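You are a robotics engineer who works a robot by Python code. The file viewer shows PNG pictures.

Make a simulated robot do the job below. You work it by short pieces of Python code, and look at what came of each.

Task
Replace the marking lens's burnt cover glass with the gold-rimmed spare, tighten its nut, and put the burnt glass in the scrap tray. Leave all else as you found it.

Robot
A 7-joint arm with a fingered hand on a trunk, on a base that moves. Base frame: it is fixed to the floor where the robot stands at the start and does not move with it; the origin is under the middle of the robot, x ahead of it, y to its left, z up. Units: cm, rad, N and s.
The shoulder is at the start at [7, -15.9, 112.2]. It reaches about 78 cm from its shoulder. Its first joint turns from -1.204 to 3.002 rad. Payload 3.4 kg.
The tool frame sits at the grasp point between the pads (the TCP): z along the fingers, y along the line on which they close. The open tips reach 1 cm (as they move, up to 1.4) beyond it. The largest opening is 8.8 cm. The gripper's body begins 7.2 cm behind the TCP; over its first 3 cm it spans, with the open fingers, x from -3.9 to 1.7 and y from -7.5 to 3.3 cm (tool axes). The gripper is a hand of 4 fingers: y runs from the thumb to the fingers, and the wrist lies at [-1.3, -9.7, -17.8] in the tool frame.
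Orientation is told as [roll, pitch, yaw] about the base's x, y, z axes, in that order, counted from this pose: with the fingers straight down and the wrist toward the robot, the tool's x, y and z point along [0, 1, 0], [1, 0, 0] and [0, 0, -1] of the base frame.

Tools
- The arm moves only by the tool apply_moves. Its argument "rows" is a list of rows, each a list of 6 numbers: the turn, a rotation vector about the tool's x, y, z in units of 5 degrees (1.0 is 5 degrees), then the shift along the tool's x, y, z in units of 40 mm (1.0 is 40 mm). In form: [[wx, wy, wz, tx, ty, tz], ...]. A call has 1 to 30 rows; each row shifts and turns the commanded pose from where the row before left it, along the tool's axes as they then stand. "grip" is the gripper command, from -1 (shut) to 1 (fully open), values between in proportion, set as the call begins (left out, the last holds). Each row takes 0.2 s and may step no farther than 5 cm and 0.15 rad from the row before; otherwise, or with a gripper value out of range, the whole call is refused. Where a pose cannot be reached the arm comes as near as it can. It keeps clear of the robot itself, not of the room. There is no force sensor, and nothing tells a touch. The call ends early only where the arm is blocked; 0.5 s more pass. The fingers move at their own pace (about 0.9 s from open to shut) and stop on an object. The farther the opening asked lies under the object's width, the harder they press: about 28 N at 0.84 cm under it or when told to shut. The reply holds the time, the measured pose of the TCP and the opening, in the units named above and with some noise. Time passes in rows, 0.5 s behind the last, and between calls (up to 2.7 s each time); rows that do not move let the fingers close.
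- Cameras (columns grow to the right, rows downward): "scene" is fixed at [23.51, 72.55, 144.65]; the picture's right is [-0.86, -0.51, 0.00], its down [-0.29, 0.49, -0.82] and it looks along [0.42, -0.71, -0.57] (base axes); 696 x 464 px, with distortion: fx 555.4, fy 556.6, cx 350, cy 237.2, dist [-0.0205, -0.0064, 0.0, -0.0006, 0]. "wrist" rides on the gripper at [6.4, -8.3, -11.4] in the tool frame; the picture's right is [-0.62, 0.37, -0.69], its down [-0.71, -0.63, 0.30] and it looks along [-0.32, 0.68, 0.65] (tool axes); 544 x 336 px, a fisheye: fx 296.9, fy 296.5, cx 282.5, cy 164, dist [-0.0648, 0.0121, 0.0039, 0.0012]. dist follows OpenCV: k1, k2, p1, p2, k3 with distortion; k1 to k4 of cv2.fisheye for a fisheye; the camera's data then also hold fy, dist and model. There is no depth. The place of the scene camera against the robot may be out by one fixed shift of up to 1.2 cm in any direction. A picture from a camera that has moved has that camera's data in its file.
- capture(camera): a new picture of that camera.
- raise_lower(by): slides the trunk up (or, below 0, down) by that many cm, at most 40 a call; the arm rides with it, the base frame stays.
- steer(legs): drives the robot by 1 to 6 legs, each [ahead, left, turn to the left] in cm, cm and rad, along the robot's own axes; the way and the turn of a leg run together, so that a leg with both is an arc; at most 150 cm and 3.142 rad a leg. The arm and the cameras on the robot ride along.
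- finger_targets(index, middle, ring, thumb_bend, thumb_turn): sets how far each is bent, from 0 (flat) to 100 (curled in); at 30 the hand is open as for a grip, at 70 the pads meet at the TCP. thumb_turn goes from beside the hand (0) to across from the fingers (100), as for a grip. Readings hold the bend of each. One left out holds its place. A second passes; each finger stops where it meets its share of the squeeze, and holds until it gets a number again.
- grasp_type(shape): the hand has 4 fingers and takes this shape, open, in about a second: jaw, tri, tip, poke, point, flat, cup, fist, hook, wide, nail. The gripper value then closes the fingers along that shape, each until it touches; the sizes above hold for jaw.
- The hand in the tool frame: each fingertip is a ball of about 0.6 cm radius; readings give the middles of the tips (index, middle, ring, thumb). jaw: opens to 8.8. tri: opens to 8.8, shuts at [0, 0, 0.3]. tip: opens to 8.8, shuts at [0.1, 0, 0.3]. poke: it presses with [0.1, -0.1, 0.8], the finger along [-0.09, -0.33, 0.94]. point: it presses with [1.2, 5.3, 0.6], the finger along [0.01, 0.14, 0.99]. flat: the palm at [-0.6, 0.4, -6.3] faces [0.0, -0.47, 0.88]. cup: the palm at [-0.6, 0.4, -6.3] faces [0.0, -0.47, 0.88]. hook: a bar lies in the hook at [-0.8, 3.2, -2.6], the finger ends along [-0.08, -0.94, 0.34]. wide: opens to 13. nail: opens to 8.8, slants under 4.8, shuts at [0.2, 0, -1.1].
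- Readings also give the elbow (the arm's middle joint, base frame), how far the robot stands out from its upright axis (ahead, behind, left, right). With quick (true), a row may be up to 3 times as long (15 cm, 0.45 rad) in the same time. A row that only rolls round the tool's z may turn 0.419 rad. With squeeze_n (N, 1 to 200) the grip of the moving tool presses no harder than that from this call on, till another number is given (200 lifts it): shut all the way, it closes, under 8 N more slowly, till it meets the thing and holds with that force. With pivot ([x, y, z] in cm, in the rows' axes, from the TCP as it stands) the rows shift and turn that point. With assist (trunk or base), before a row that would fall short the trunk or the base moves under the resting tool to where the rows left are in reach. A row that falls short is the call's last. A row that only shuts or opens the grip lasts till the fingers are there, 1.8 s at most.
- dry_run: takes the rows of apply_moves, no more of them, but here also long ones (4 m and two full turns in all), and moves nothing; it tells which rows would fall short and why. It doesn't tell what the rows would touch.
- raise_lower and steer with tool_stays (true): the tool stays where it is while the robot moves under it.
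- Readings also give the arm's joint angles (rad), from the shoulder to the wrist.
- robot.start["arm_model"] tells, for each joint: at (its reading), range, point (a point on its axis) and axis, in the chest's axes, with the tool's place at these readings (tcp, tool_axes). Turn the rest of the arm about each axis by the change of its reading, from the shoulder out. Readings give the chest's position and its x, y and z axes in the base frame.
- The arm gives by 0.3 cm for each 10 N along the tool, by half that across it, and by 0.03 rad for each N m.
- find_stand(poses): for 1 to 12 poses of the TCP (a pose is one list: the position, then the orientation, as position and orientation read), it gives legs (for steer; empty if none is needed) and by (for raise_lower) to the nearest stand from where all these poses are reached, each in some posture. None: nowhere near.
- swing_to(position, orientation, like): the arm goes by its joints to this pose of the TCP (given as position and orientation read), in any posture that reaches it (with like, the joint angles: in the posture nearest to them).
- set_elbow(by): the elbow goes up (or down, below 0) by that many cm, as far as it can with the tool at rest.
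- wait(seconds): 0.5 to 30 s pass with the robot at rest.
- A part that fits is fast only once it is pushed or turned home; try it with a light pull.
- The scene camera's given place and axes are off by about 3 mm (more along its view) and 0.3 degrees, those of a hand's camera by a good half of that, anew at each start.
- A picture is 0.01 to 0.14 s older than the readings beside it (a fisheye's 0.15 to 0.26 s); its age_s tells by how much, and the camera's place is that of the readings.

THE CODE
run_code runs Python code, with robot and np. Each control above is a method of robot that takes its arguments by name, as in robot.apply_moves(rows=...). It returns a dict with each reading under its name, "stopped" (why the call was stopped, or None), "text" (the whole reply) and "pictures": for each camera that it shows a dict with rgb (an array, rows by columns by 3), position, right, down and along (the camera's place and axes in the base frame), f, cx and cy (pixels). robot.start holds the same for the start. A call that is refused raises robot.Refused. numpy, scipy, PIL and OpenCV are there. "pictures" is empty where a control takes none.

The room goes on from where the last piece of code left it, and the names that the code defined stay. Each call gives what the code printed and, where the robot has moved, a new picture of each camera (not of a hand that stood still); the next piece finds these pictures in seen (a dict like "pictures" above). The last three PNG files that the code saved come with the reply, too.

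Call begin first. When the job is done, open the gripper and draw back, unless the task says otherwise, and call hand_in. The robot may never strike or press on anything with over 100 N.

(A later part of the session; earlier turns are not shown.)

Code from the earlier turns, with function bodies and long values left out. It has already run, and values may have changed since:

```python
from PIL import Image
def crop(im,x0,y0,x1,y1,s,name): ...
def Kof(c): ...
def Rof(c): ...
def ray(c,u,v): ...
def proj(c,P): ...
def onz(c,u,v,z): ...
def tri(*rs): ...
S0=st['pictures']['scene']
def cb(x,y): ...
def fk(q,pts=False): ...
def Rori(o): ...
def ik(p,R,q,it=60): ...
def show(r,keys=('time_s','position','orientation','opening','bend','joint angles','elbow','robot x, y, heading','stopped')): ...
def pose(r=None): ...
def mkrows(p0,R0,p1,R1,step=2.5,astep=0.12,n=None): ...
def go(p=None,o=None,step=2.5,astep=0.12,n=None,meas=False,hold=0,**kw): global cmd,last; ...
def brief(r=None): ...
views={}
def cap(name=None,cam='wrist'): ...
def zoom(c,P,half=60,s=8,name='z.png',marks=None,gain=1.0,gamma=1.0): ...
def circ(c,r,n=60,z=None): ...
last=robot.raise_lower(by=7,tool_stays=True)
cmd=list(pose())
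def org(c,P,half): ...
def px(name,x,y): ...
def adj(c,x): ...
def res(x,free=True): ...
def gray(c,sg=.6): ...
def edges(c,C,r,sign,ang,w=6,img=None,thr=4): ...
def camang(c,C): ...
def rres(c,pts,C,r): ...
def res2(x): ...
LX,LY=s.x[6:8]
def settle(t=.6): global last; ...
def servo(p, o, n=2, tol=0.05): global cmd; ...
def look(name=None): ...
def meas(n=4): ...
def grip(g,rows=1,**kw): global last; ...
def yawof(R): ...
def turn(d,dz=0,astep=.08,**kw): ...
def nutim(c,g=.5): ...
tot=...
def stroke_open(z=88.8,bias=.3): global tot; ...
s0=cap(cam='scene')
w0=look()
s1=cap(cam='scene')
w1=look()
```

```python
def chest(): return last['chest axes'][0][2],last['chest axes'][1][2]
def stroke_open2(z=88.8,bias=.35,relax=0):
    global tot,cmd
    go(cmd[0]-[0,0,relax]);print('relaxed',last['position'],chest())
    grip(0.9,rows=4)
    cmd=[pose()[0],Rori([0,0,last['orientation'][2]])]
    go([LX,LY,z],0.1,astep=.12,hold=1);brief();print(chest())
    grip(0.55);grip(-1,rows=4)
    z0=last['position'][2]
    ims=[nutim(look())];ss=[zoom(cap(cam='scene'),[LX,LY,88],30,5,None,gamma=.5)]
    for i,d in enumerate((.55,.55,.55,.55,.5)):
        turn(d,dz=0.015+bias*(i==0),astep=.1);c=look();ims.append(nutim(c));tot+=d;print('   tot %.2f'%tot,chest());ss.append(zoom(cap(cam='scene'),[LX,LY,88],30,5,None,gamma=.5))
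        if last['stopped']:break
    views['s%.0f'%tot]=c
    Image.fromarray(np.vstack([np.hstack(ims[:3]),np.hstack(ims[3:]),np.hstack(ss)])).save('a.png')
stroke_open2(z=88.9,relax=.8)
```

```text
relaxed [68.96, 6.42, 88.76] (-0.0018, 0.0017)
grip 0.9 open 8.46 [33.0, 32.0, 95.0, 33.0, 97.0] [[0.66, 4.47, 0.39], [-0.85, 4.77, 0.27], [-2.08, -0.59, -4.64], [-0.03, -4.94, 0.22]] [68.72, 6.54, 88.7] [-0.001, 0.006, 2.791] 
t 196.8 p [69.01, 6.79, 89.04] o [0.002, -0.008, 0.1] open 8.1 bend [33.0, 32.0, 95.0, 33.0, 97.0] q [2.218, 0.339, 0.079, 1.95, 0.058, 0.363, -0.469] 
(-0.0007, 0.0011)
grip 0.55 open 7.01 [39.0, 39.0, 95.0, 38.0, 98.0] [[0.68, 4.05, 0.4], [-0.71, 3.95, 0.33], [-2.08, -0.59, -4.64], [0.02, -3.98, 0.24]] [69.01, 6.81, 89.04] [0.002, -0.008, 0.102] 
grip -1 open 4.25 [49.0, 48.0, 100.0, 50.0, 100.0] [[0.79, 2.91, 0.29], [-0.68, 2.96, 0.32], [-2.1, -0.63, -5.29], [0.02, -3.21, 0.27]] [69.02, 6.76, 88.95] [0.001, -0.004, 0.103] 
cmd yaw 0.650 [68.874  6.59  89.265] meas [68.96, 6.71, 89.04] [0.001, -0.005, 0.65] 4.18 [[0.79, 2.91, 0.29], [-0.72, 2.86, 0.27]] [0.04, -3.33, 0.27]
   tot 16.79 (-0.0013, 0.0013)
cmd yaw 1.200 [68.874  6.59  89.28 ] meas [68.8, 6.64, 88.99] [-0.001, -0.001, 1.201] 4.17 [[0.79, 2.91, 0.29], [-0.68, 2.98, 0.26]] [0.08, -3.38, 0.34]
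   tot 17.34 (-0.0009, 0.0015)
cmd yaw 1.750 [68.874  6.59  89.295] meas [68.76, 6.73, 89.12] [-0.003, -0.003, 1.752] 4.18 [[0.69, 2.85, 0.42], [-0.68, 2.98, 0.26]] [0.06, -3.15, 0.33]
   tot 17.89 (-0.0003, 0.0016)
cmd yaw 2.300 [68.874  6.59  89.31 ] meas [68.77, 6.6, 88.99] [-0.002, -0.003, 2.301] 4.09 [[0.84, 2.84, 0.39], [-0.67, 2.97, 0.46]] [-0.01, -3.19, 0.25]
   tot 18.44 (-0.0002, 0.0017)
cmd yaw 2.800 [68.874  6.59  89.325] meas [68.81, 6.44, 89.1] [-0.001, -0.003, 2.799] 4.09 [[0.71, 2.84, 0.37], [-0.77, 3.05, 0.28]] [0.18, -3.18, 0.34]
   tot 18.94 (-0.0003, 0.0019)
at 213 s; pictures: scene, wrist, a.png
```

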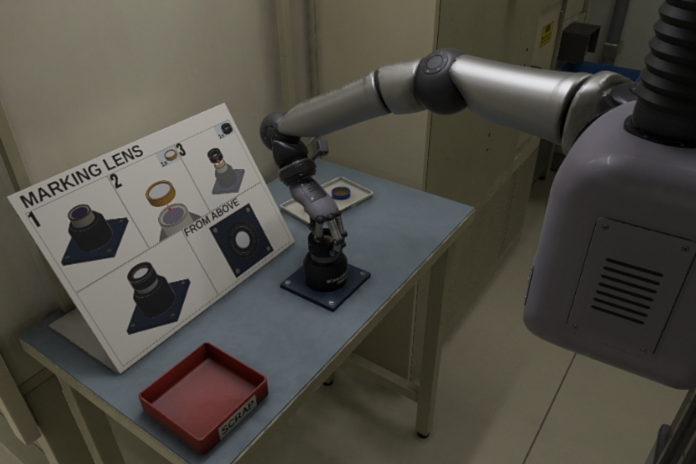

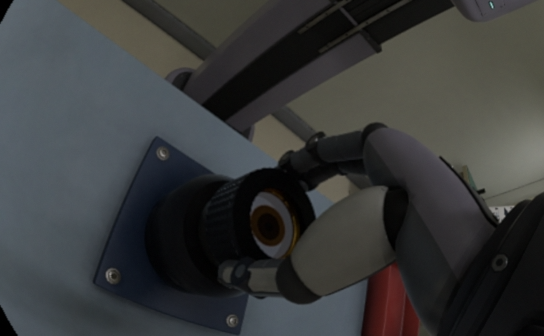

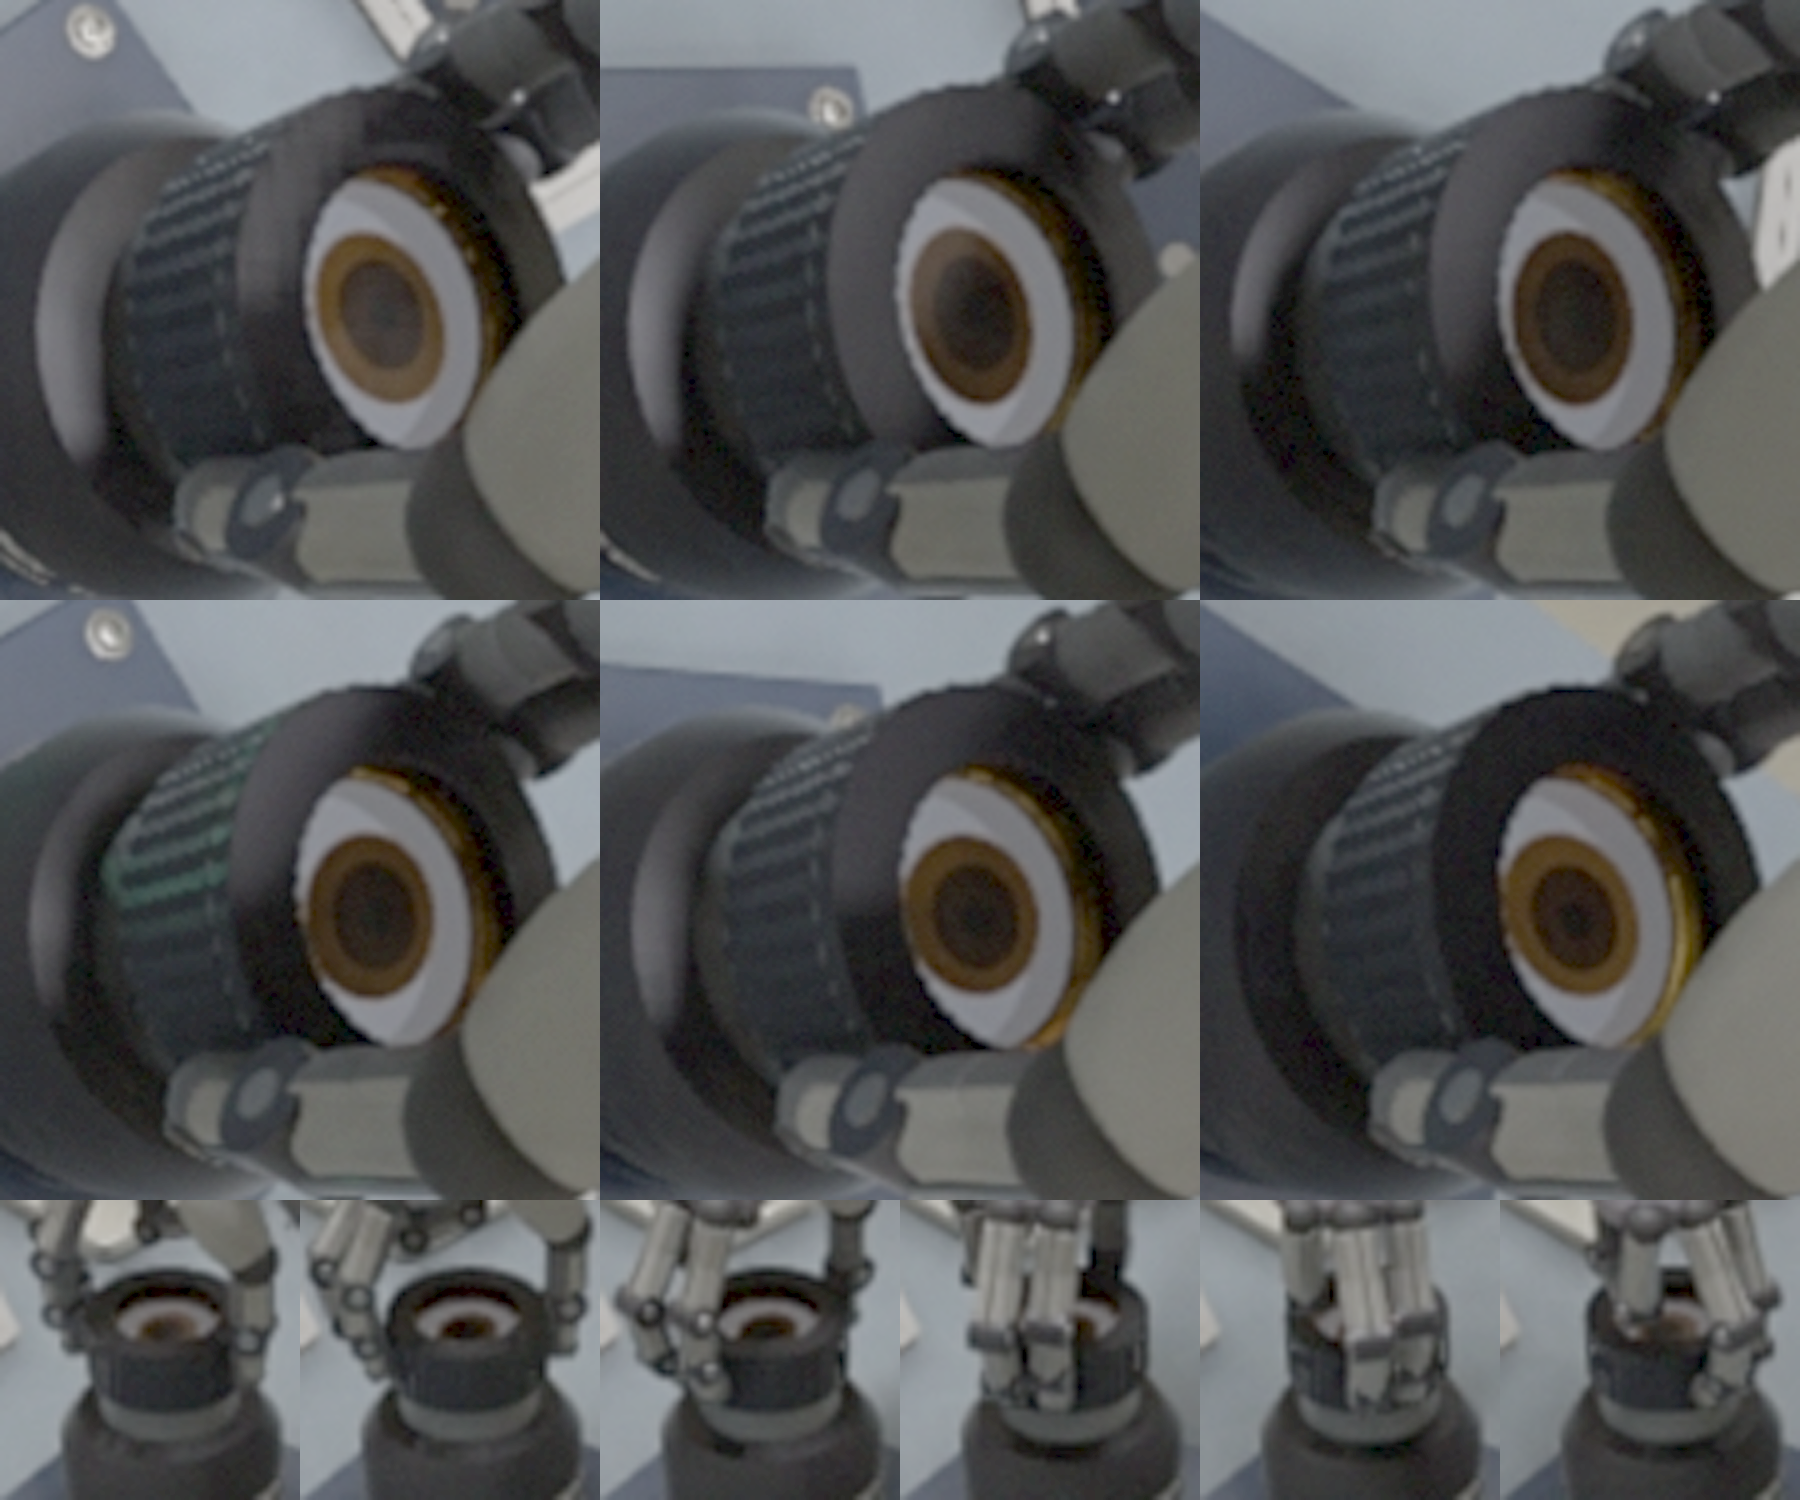

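```python
def pulltest(d=.5):
    s0=cap(cam='scene');w0=look();z0=last['position'][2];c0=chest()
    go(cmd[0]+[0,0,d],n=3,hold=2);s1=cap(cam='scene');w1=look();print('pull',z0,last['position'][2],c0,chest())
    Image.fromarray(np.vstack([np.hstack([zoom(s,[LX,LY,88],30,10,None,gamma=.5) for s in (S0,s0,s1)]),np.hstack([nutim(views['g1']),nutim(w0),nutim(w1)])])).save('b.png')
    return last['position'][2]-z0
pulltest()
```

```text
pull 89.09 89.14 (-0.0003, 0.0019) (-0.0017, 0.0024)
at 215 s; pictures: scene, wrist, b.png
```

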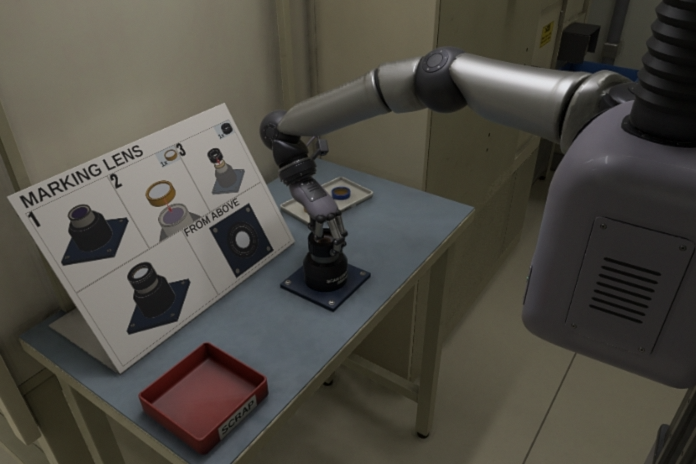

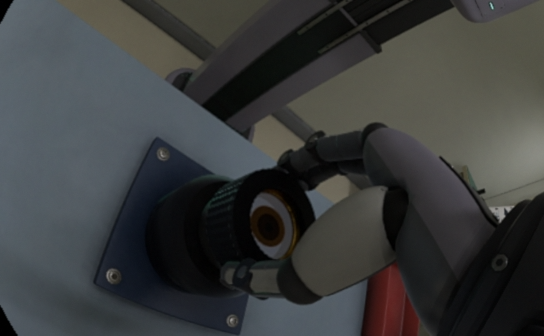

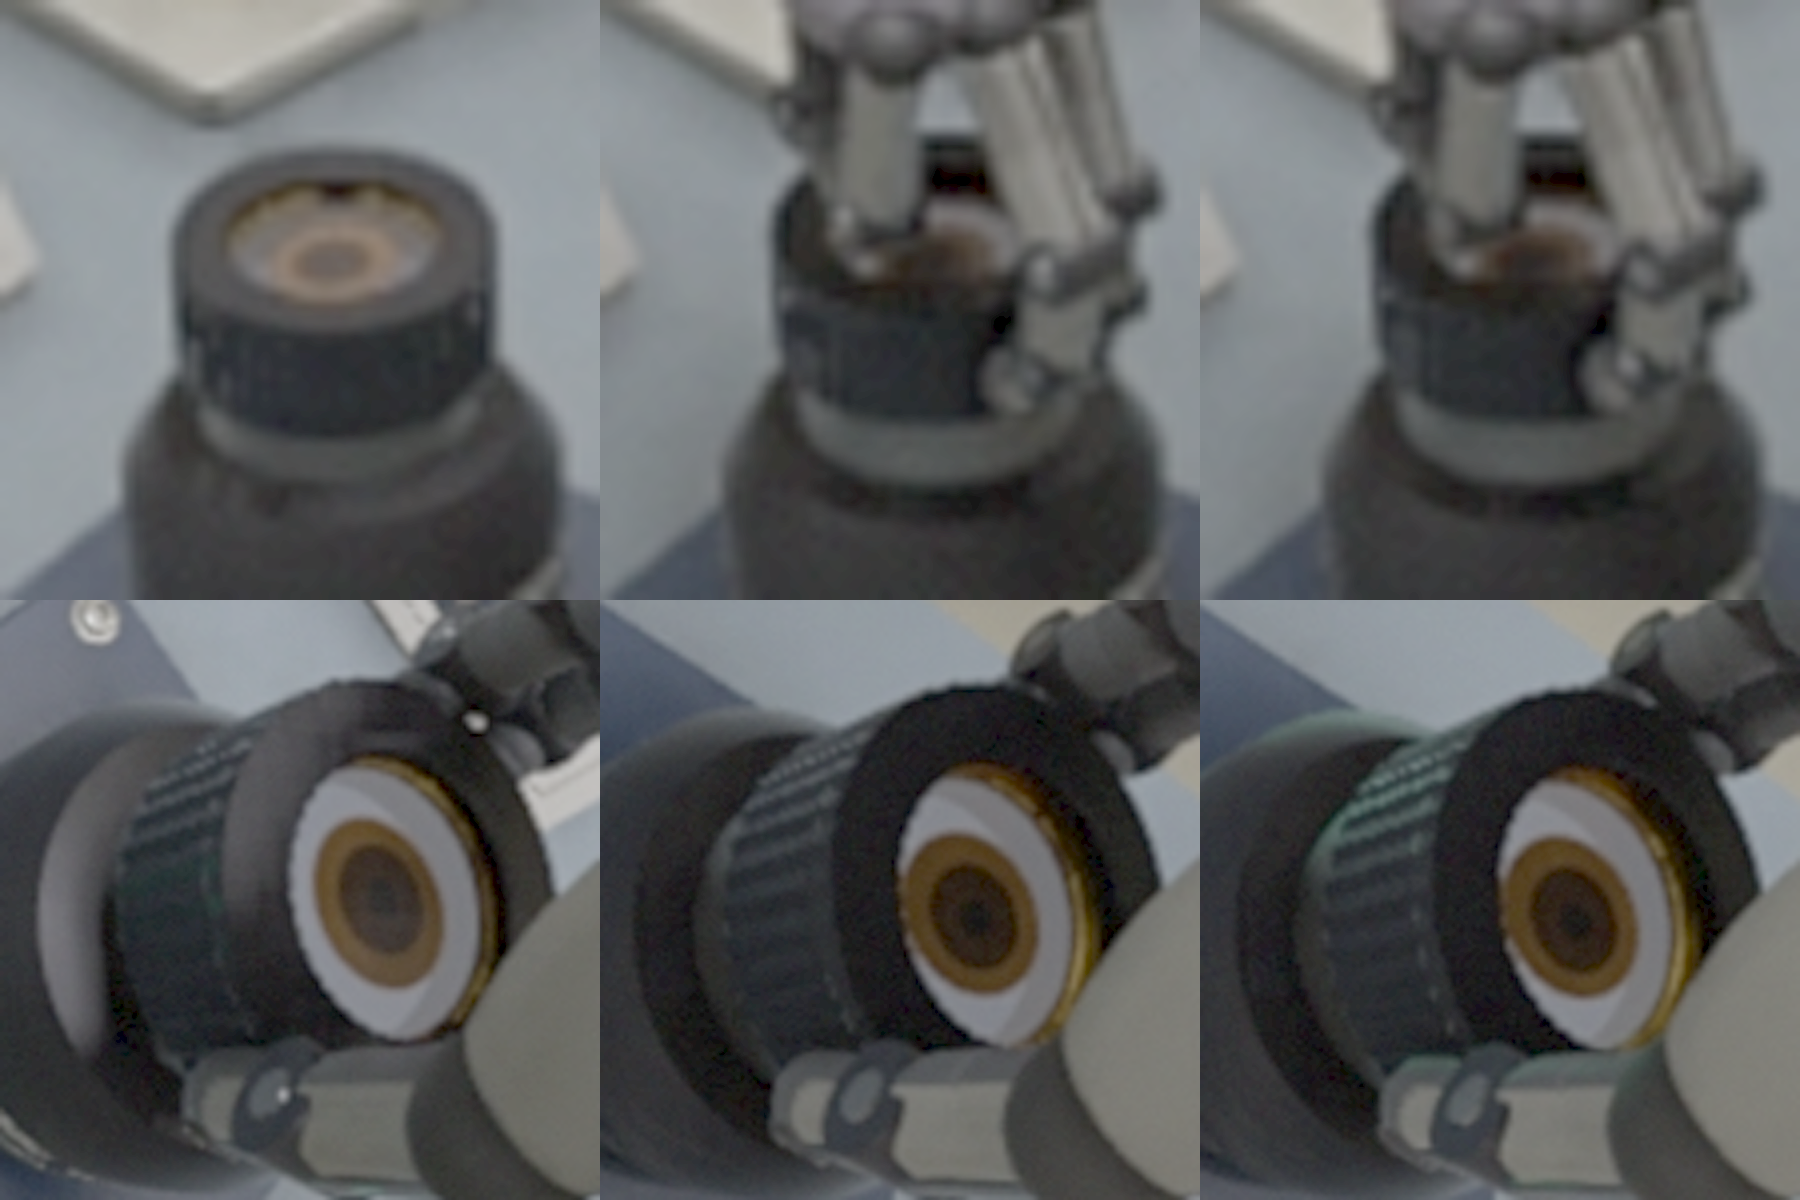

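```python
stroke_open2(z=88.8,relax=.6,bias=.2)
print(pulltest())
```

```text
relaxed [68.73, 6.35, 88.93] (-0.0005, 0.0018)
grip 0.9 open 7.83 [33.0, 32.0, 95.0, 36.0, 97.0] [[0.67, 4.87, 0.35], [-0.84, 4.87, 0.31], [-2.07, -0.56, -4.68], [0.01, -4.86, 0.15]] [68.9, 6.68, 89.03] [0.001, 0.003, 2.802] 
t 222.7 p [68.96, 6.54, 88.99] o [-0.002, -0.009, 0.104] open 7.82 bend [33.0, 32.0, 95.0, 36.0, 97.0] q [2.213, 0.307, 0.058, 1.95, -0.005, 0.372, -0.384] 
(-0.0007, 0.0013)
grip 0.55 open 6.94 [38.0, 39.0, 95.0, 38.0, 98.0] [[0.66, 4.11, 0.31], [-0.72, 4.09, 0.27], [-2.07, -0.56, -4.68], [-0.04, -4.11, 0.29]] [68.96, 6.58, 88.99] [-0.004, -0.009, 0.105] 
grip -1 open 4.23 [48.0, 48.0, 100.0, 55.0, 100.0] [[0.78, 3.06, 0.37], [-0.8, 3.14, 0.27], [-2.12, -0.59, -5.32], [-0.01, -3.11, 0.32]] [68.94, 6.52, 88.98] [-0.002, -0.008, 0.102] 
cmd yaw 0.650 [68.874  6.59  89.015] meas [68.98, 6.52, 89.03] [0.0, -0.008, 0.65] 4.1 [[0.78, 3.06, 0.37], [-0.81, 3.06, 0.25]] [0.09, -3.24, 0.34]
   tot 19.49 (-0.001, 0.0021)
cmd yaw 1.200 [68.874  6.59  89.03 ] meas [68.96, 6.6, 89.09] [-0.005, -0.007, 1.203] 4.12 [[0.78, 3.06, 0.37], [-0.81, 3.06, 0.25]] [0.09, -3.24, 0.34]
   tot 20.04 (-0.0013, 0.0022)
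cmd yaw 1.750 [68.874  6.59  89.045] meas [68.91, 6.64, 89.11] [-0.005, -0.002, 1.752] 4.1 [[0.78, 3.06, 0.37], [-0.81, 3.06, 0.25]] [0.09, -3.24, 0.34]
   tot 20.59 (-0.0013, 0.0021)
cmd yaw 2.300 [68.874  6.59  89.06 ] meas [68.96, 6.71, 89.0] [-0.008, -0.003, 2.295] 4.1 [[0.66, 3.04, 0.33], [-0.71, 3.02, 0.32]] [0.09, -3.24, 0.34]
   tot 21.14 (-0.0009, 0.0018)
cmd yaw 2.800 [68.874  6.59  89.075] meas [68.92, 6.7, 89.02] [-0.007, 0.003, 2.796] 4.1 [[0.66, 3.04, 0.33], [-0.71, 3.02, 0.32]] [0.09, -3.24, 0.34]
   tot 21.64 (-0.001, 0.0016)
pull 89.02 89.12 (-0.0011, 0.0015) (-0.0022, 0.0019)
0.10000000000000853
at 241 s; pictures: scene, wrist, a.png, b.png
```

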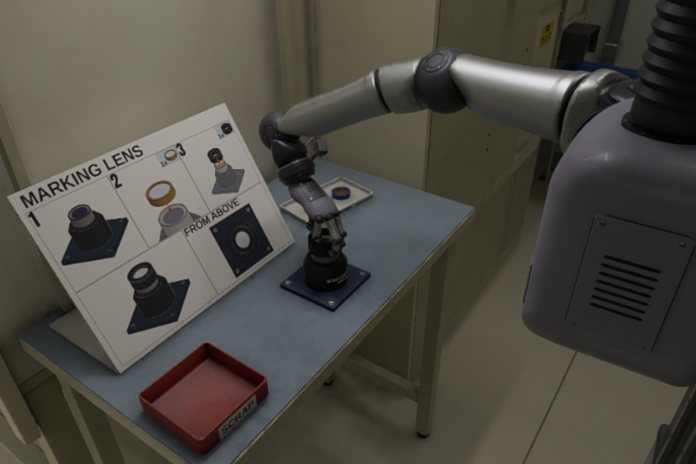

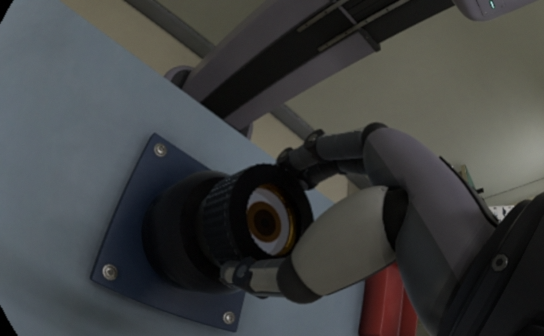

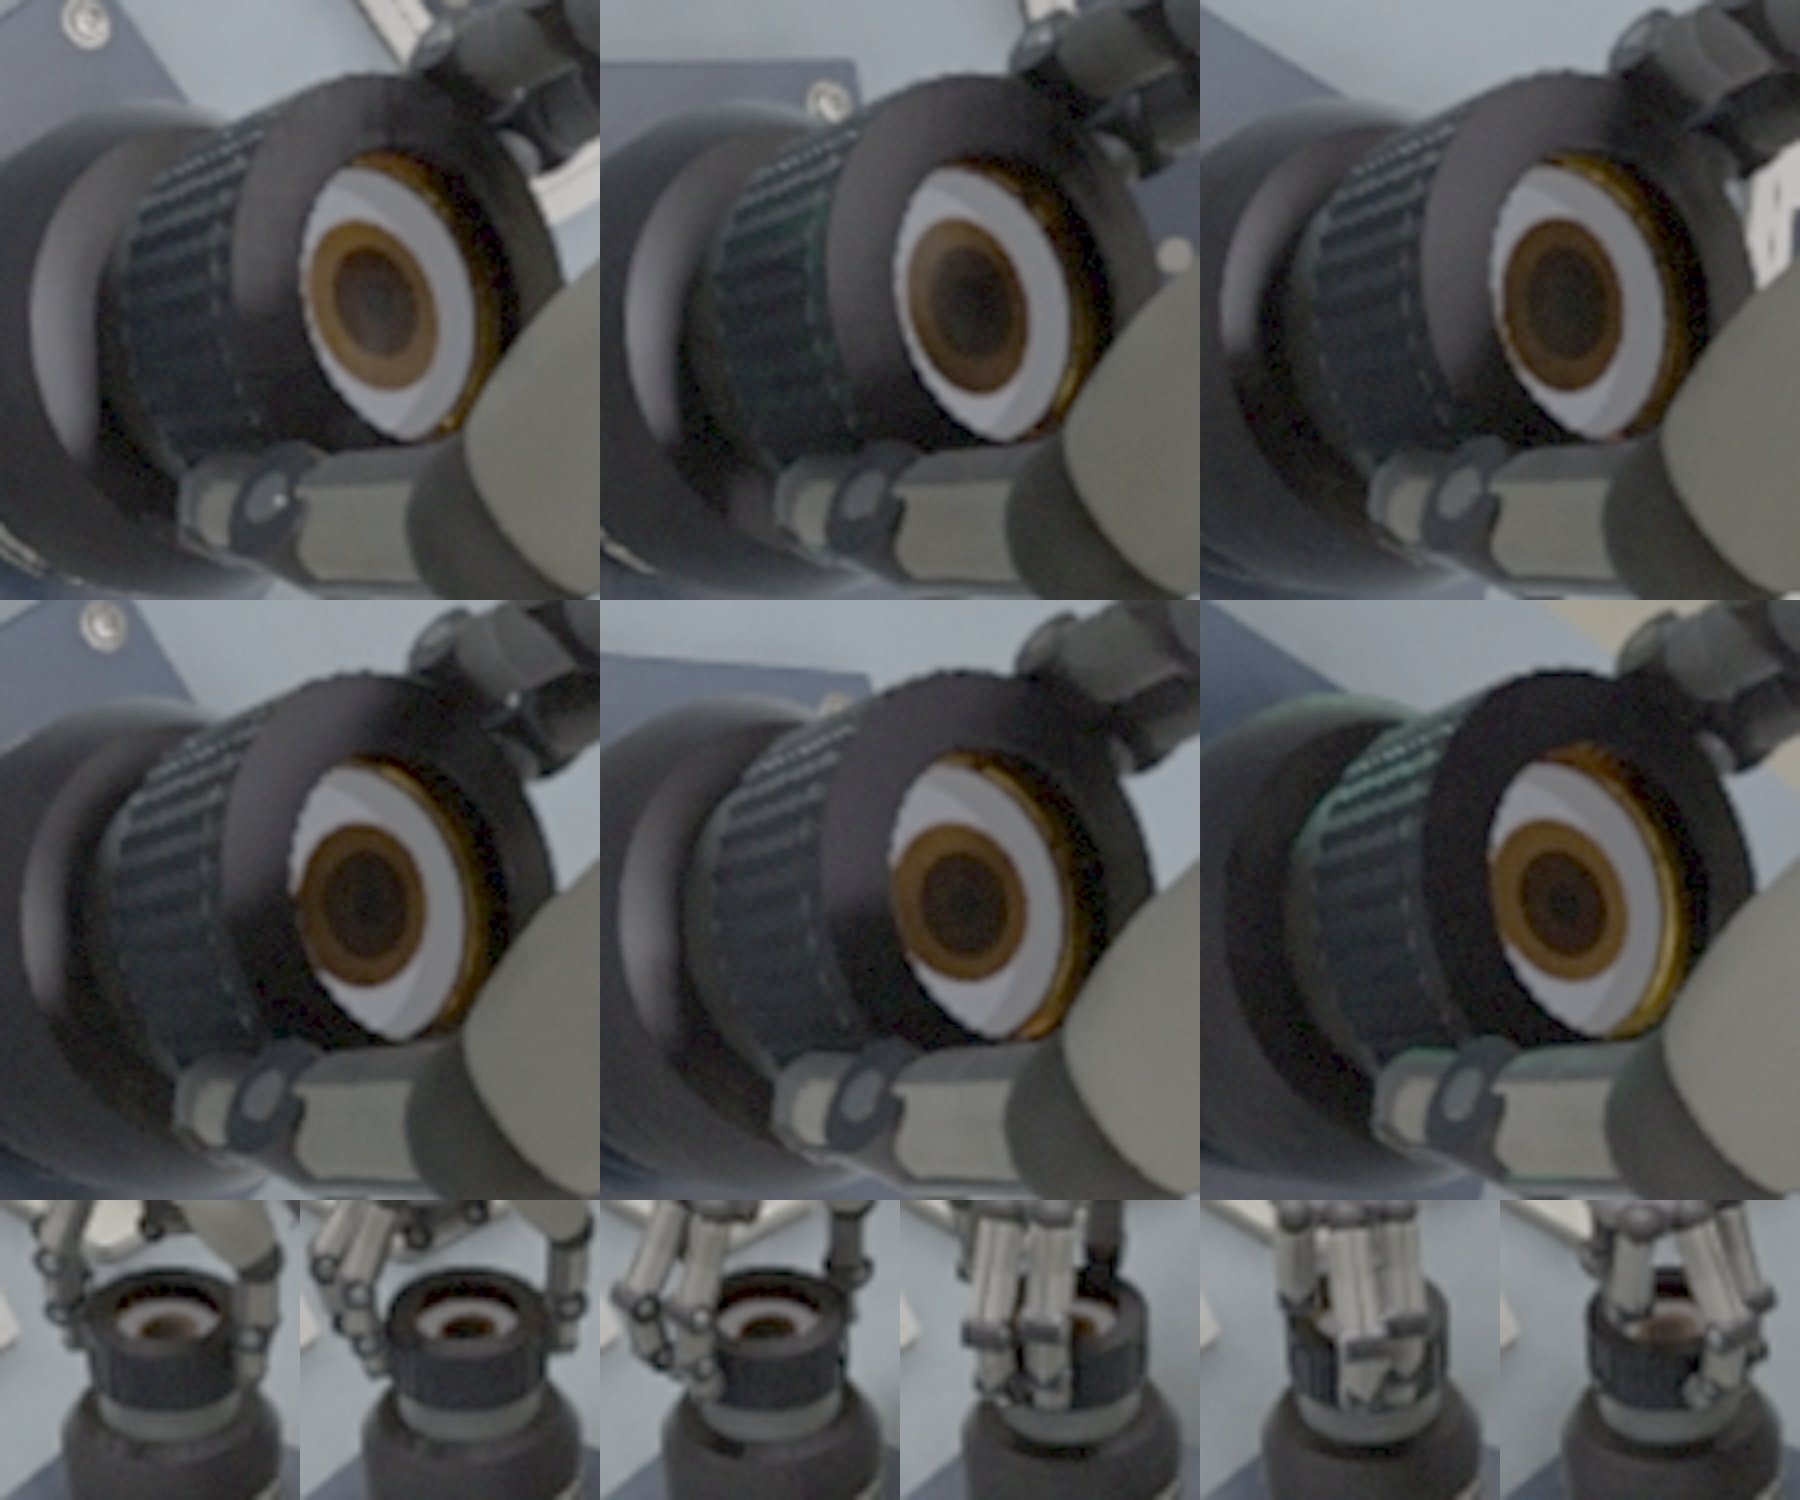

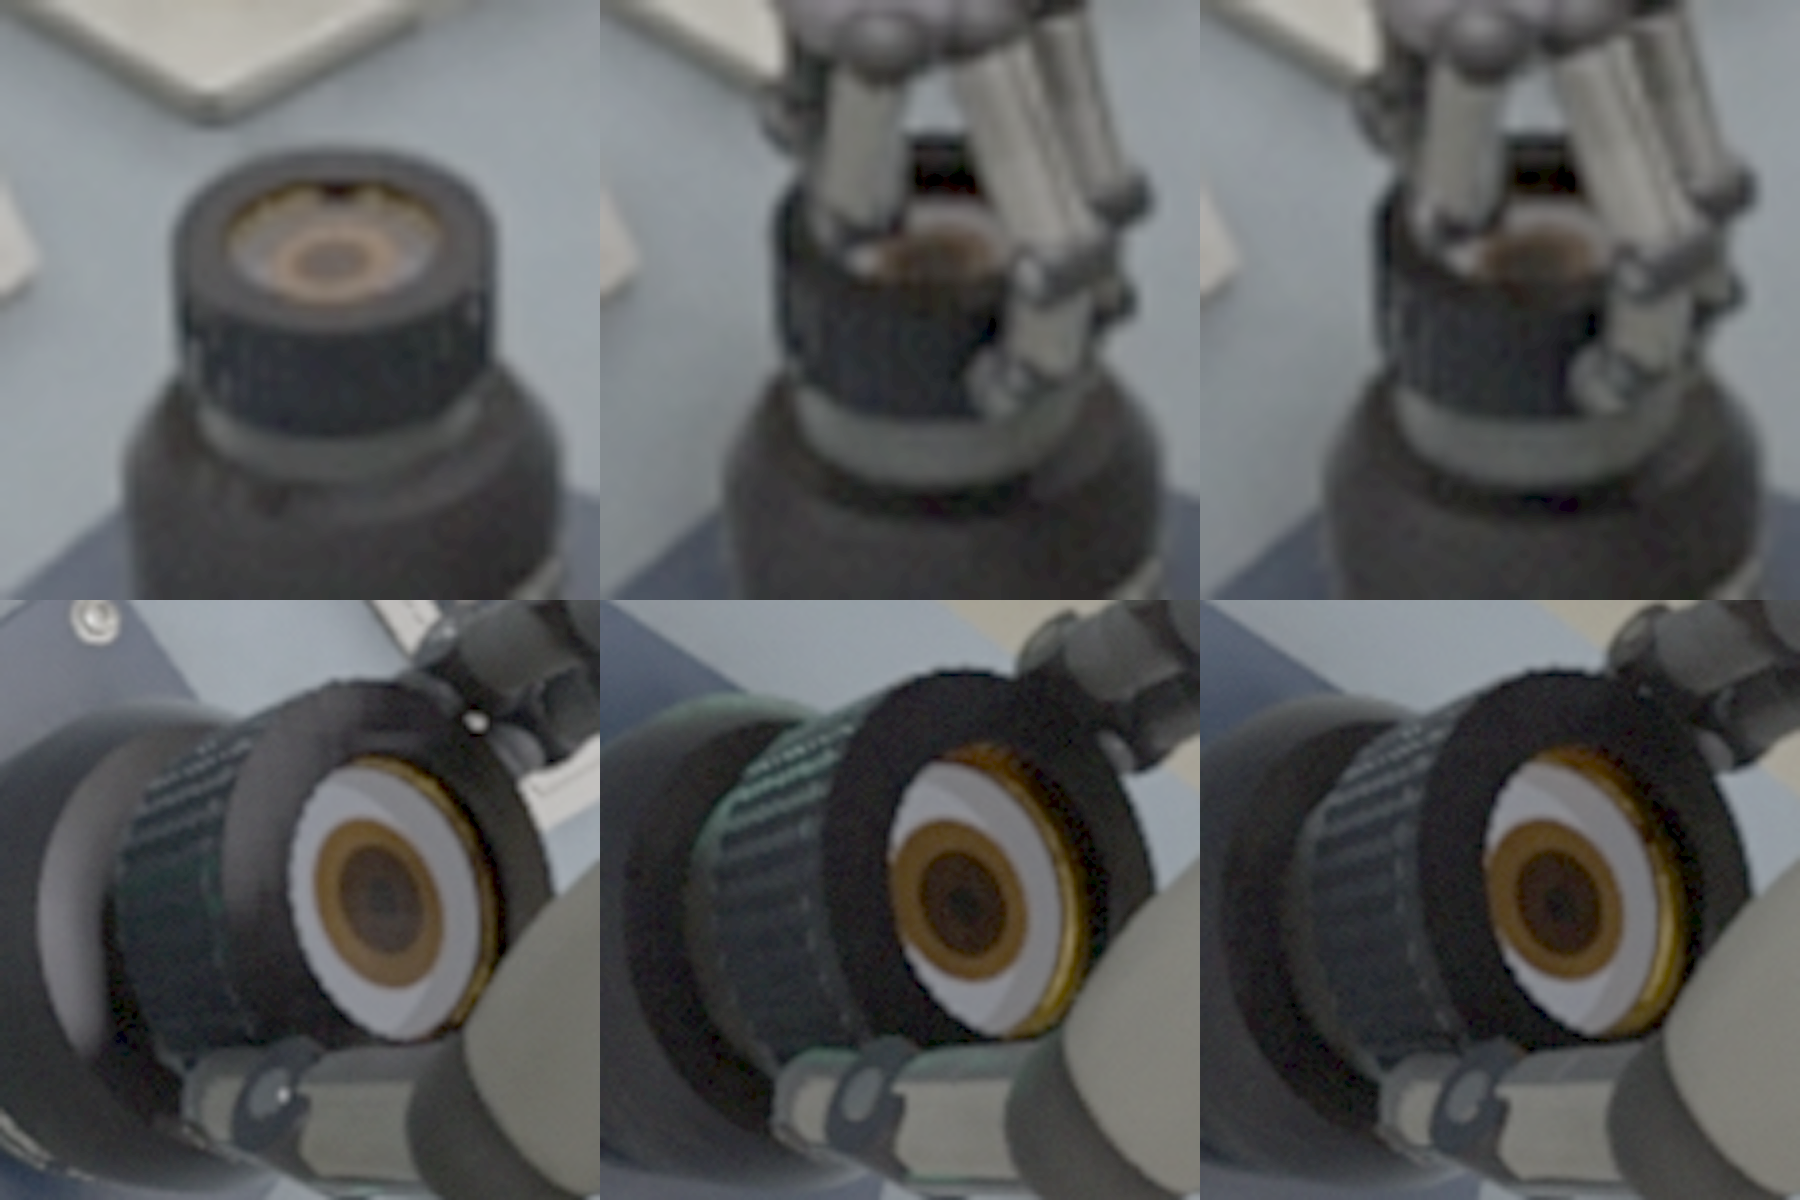

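```python
for k in range(2):
    stroke_open2(z=88.85,relax=.6,bias=.2)
    d=pulltest()
    if d>.33: print('FREE?');break
import os;os.remove('a.png')
```

```text
relaxed [68.95, 6.7, 89.06] (-0.001, 0.0016)
grip 0.9 open 7.78 [33.0, 32.0, 95.0, 36.0, 97.0] [[0.69, 4.73, 0.36], [-0.65, 4.81, 0.23], [-2.07, -0.59, -4.75], [-0.1, -4.82, 0.23]] [69.16, 6.58, 89.08] [-0.003, 0.005, 2.8] 
t 248.6 p [68.77, 6.56, 88.83] o [-0.001, -0.012, 0.094] open 7.78 bend [33.0, 32.0, 95.0, 36.0, 97.0] q [2.21, 0.318, 0.065, 1.958, 0.019, 0.387, -0.41] 
(-0.0007, 0.0011)
grip 0.55 open 6.88 [39.0, 39.0, 95.0, 39.0, 99.0] [[0.7, 4.05, 0.38], [-0.68, 3.98, 0.34], [-2.15, -0.58, -4.67], [0.0, -4.01, 0.34]] [68.79, 6.59, 88.85] [-0.001, -0.012, 0.096] 
grip -1 open 4.28 [47.0, 47.0, 100.0, 55.0, 100.0] [[0.66, 3.0, 0.29], [-0.86, 3.13, 0.26], [-2.07, -0.65, -5.21], [0.05, -2.95, 0.31]] [68.81, 6.56, 88.84] [-0.001, -0.01, 0.096] 
cmd yaw 0.650 [68.874  6.59  89.065] meas [68.77, 6.59, 89.01] [0.0, -0.001, 0.645] 4.19 [[0.66, 3.0, 0.29], [-0.8, 3.14, 0.33]] [-0.04, -3.14, 0.38]
   tot 22.19 (-0.0014, 0.0021)
cmd yaw 1.200 [68.874  6.59  89.08 ] meas [68.82, 6.55, 89.03] [-0.004, 0.0, 1.199] 4.16 [[0.66, 3.0, 0.29], [-0.8, 3.14, 0.33]] [-0.04, -3.14, 0.38]
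   tot 22.74 (-0.0018, 0.0024)
cmd yaw 1.750 [68.874  6.59  89.095] meas [68.92, 6.52, 89.05] [-0.009, -0.001, 1.748] 4.15 [[0.66, 3.0, 0.29], [-0.8, 3.14, 0.33]] [0.13, -3.12, 0.27]
   tot 23.29 (-0.0017, 0.0019)
cmd yaw 2.300 [68.874  6.59  89.11 ] meas [68.88, 6.55, 89.05] [-0.01, 0.002, 2.294] 4.08 [[0.77, 2.84, 0.28], [-0.65, 2.93, 0.27]] [-0.19, -3.1, 0.35]
   tot 23.84 (-0.0019, 0.0023)
cmd yaw 2.800 [68.874  6.59  89.125] meas [68.82, 6.61, 88.99] [-0.007, 0.003, 2.793] 4.09 [[0.76, 2.96, 0.25], [-0.65, 2.93, 0.27]] [0.09, -3.2, 0.35]
   tot 24.34 (-0.0023, 0.0017)
pull 88.98 89.13 (-0.0023, 0.0017) (-0.0037, 0.0023)
relaxed [68.85, 6.52, 88.93] (-0.0021, 0.0019)
grip 0.9 open 8.14 [33.0, 32.0, 95.0, 33.0, 97.0] [[0.78, 4.62, 0.35], [-0.72, 4.79, 0.27], [-2.07, -0.59, -4.7], [0.12, -4.86, 0.29]] [68.72, 6.68, 88.96] [-0.004, 0.006, 2.792] 
t 273.8 p [68.88, 6.51, 89.08] o [0.002, -0.009, 0.104] open 8.14 bend [33.0, 32.0, 95.0, 33.0, 97.0] q [2.211, 0.344, 0.073, 1.95, 0.024, 0.368, -0.447] 
(-0.0007, 0.0009)
grip 0.55 open 6.84 [38.0, 39.0, 95.0, 39.0, 99.0] [[0.69, 4.09, 0.4], [-0.81, 4.04, 0.3], [-2.13, -0.59, -4.65], [0.09, -4.08, 0.21]] [68.88, 6.52, 89.08] [0.002, -0.009, 0.106] 
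grip -1 open 4.24 [47.0, 48.0, 99.0, 54.0, 100.0] [[0.8, 3.16, 0.31], [-0.67, 3.0, 0.32], [-2.12, -0.63, -5.21], [0.01, -3.09, 0.32]] [68.86, 6.46, 89.07] [0.002, -0.008, 0.106] 
cmd yaw 0.650 [68.874  6.59  89.065] meas [68.9, 6.4, 89.14] [0.001, -0.005, 0.652] 4.2 [[0.69, 3.15, 0.33], [-0.95, 2.95, 0.28]] [0.06, -3.05, 0.27]
   tot 24.89 (-0.0014, 0.002)
cmd yaw 1.200 [68.874  6.59  89.08 ] meas [68.92, 6.51, 89.16] [-0.001, -0.003, 1.197] 4.14 [[0.7, 3.03, 0.29], [-0.95, 2.95, 0.28]] [-0.04, -3.05, 0.15]
   tot 25.44 (-0.0008, 0.0015)
cmd yaw 1.750 [68.874  6.59  89.095] meas [68.89, 6.59, 89.26] [-0.002, -0.003, 1.749] 4.12 [[0.7, 3.03, 0.29], [-0.95, 2.95, 0.28]] [-0.04, -3.05, 0.15]
   tot 25.99 (-0.001, 0.0014)
cmd yaw 2.300 [68.874  6.59  89.11 ] meas [69.02, 6.43, 89.24] [-0.009, 0.002, 2.303] 4.14 [[0.58, 3.1, 0.33], [-0.8, 2.99, 0.44]] [0.04, -3.11, 0.15]
   tot 26.54 (-0.0013, 0.001)
cmd yaw 2.800 [68.874  6.59  89.125] meas [69.01, 6.46, 89.28] [-0.006, 0.006, 2.8] 4.14 [[0.58, 3.1, 0.33], [-0.8, 2.99, 0.44]] [0.04, -3.11, 0.15]
   tot 27.04 (-0.0011, 0.0009)
pull 89.28 89.81 (-0.0011, 0.0009) (-0.0011, 0.0011)
FREE?
at 292 s; pictures: scene, wrist, b.png
```

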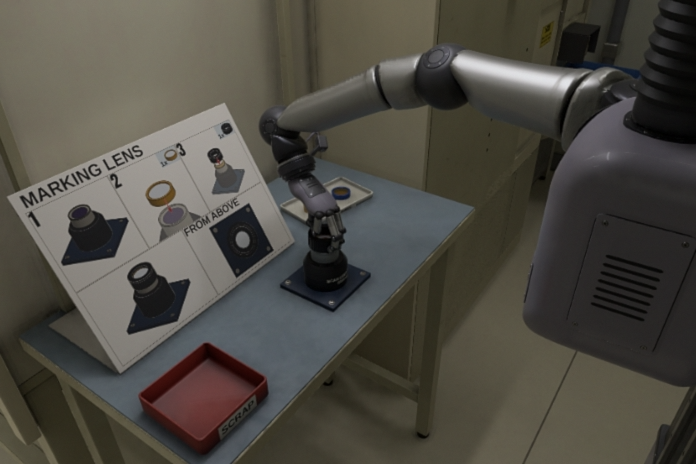

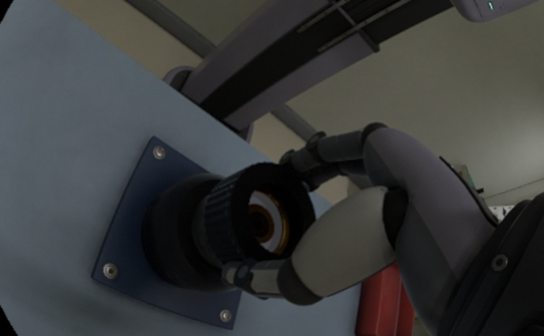

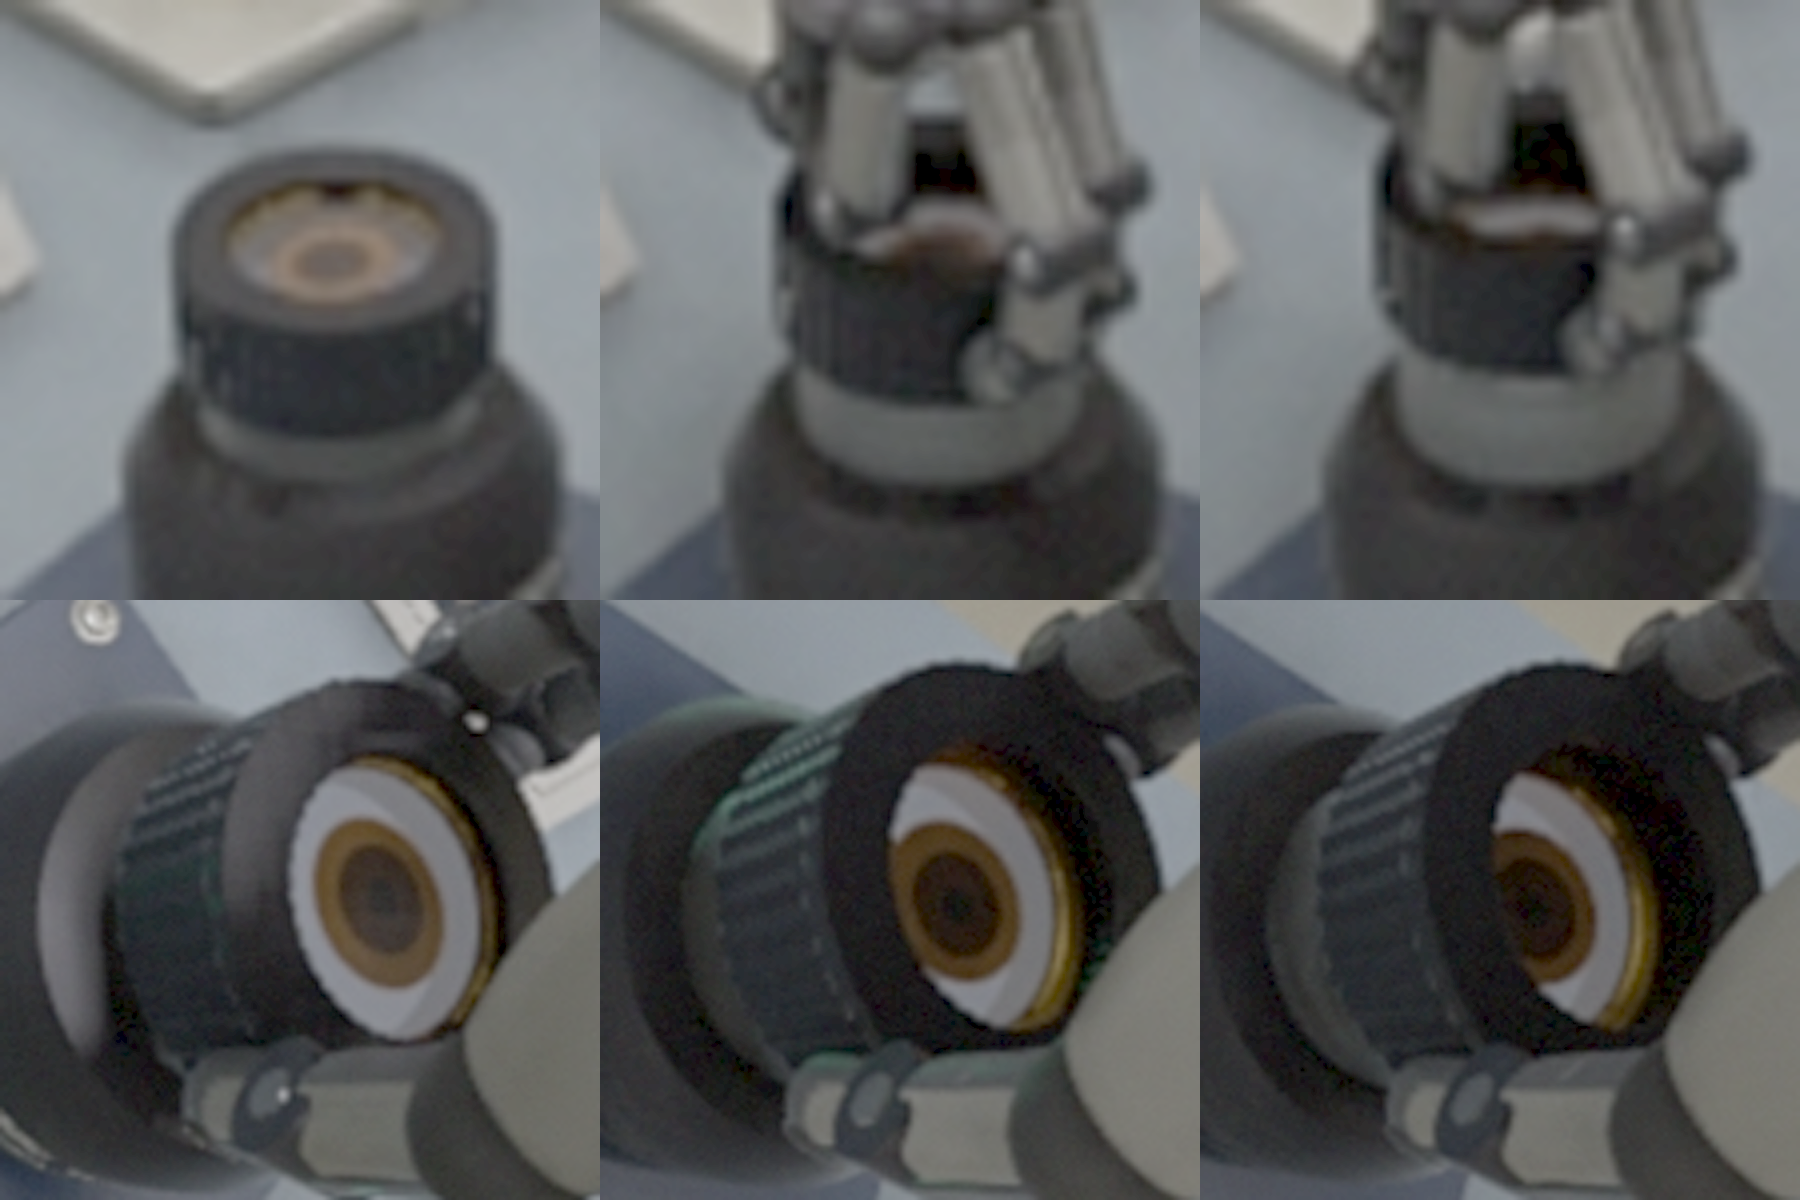

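```python
go(cmd[0]+[0,0,2.0],step=.35);brief()
go(cmd[0]+[0,0,3.5],step=1);brief()
c=look('h0');zoom(c,(230,230),100,5,'a.png',gamma=.6)
zoom(cap(cam='scene'),[LX,LY,91],50,9,'b.png',gamma=.5)
```

```text
t 293.6 p [68.84, 6.46, 91.73] o [-0.006, 0.006, 2.8] open 4.09 bend [47.0, 50.0, 100.0, 55.0, 100.0] q [1.595, 0.45, 0.986, 0.853, -0.777, -1.688, -2.548] 
t 294.8 p [68.89, 6.56, 95.12] o [-0.006, 0.006, 2.8] open 4.09 bend [47.0, 50.0, 100.0, 55.0, 100.0] q [1.649, 0.49, 1.037, 0.909, -0.803, -1.742, -2.499] 
a.png origin 130 130 scale 5
b.png origin 270 181 scale 9
at 295 s; pictures: scene, wrist, a.png, b.png
```

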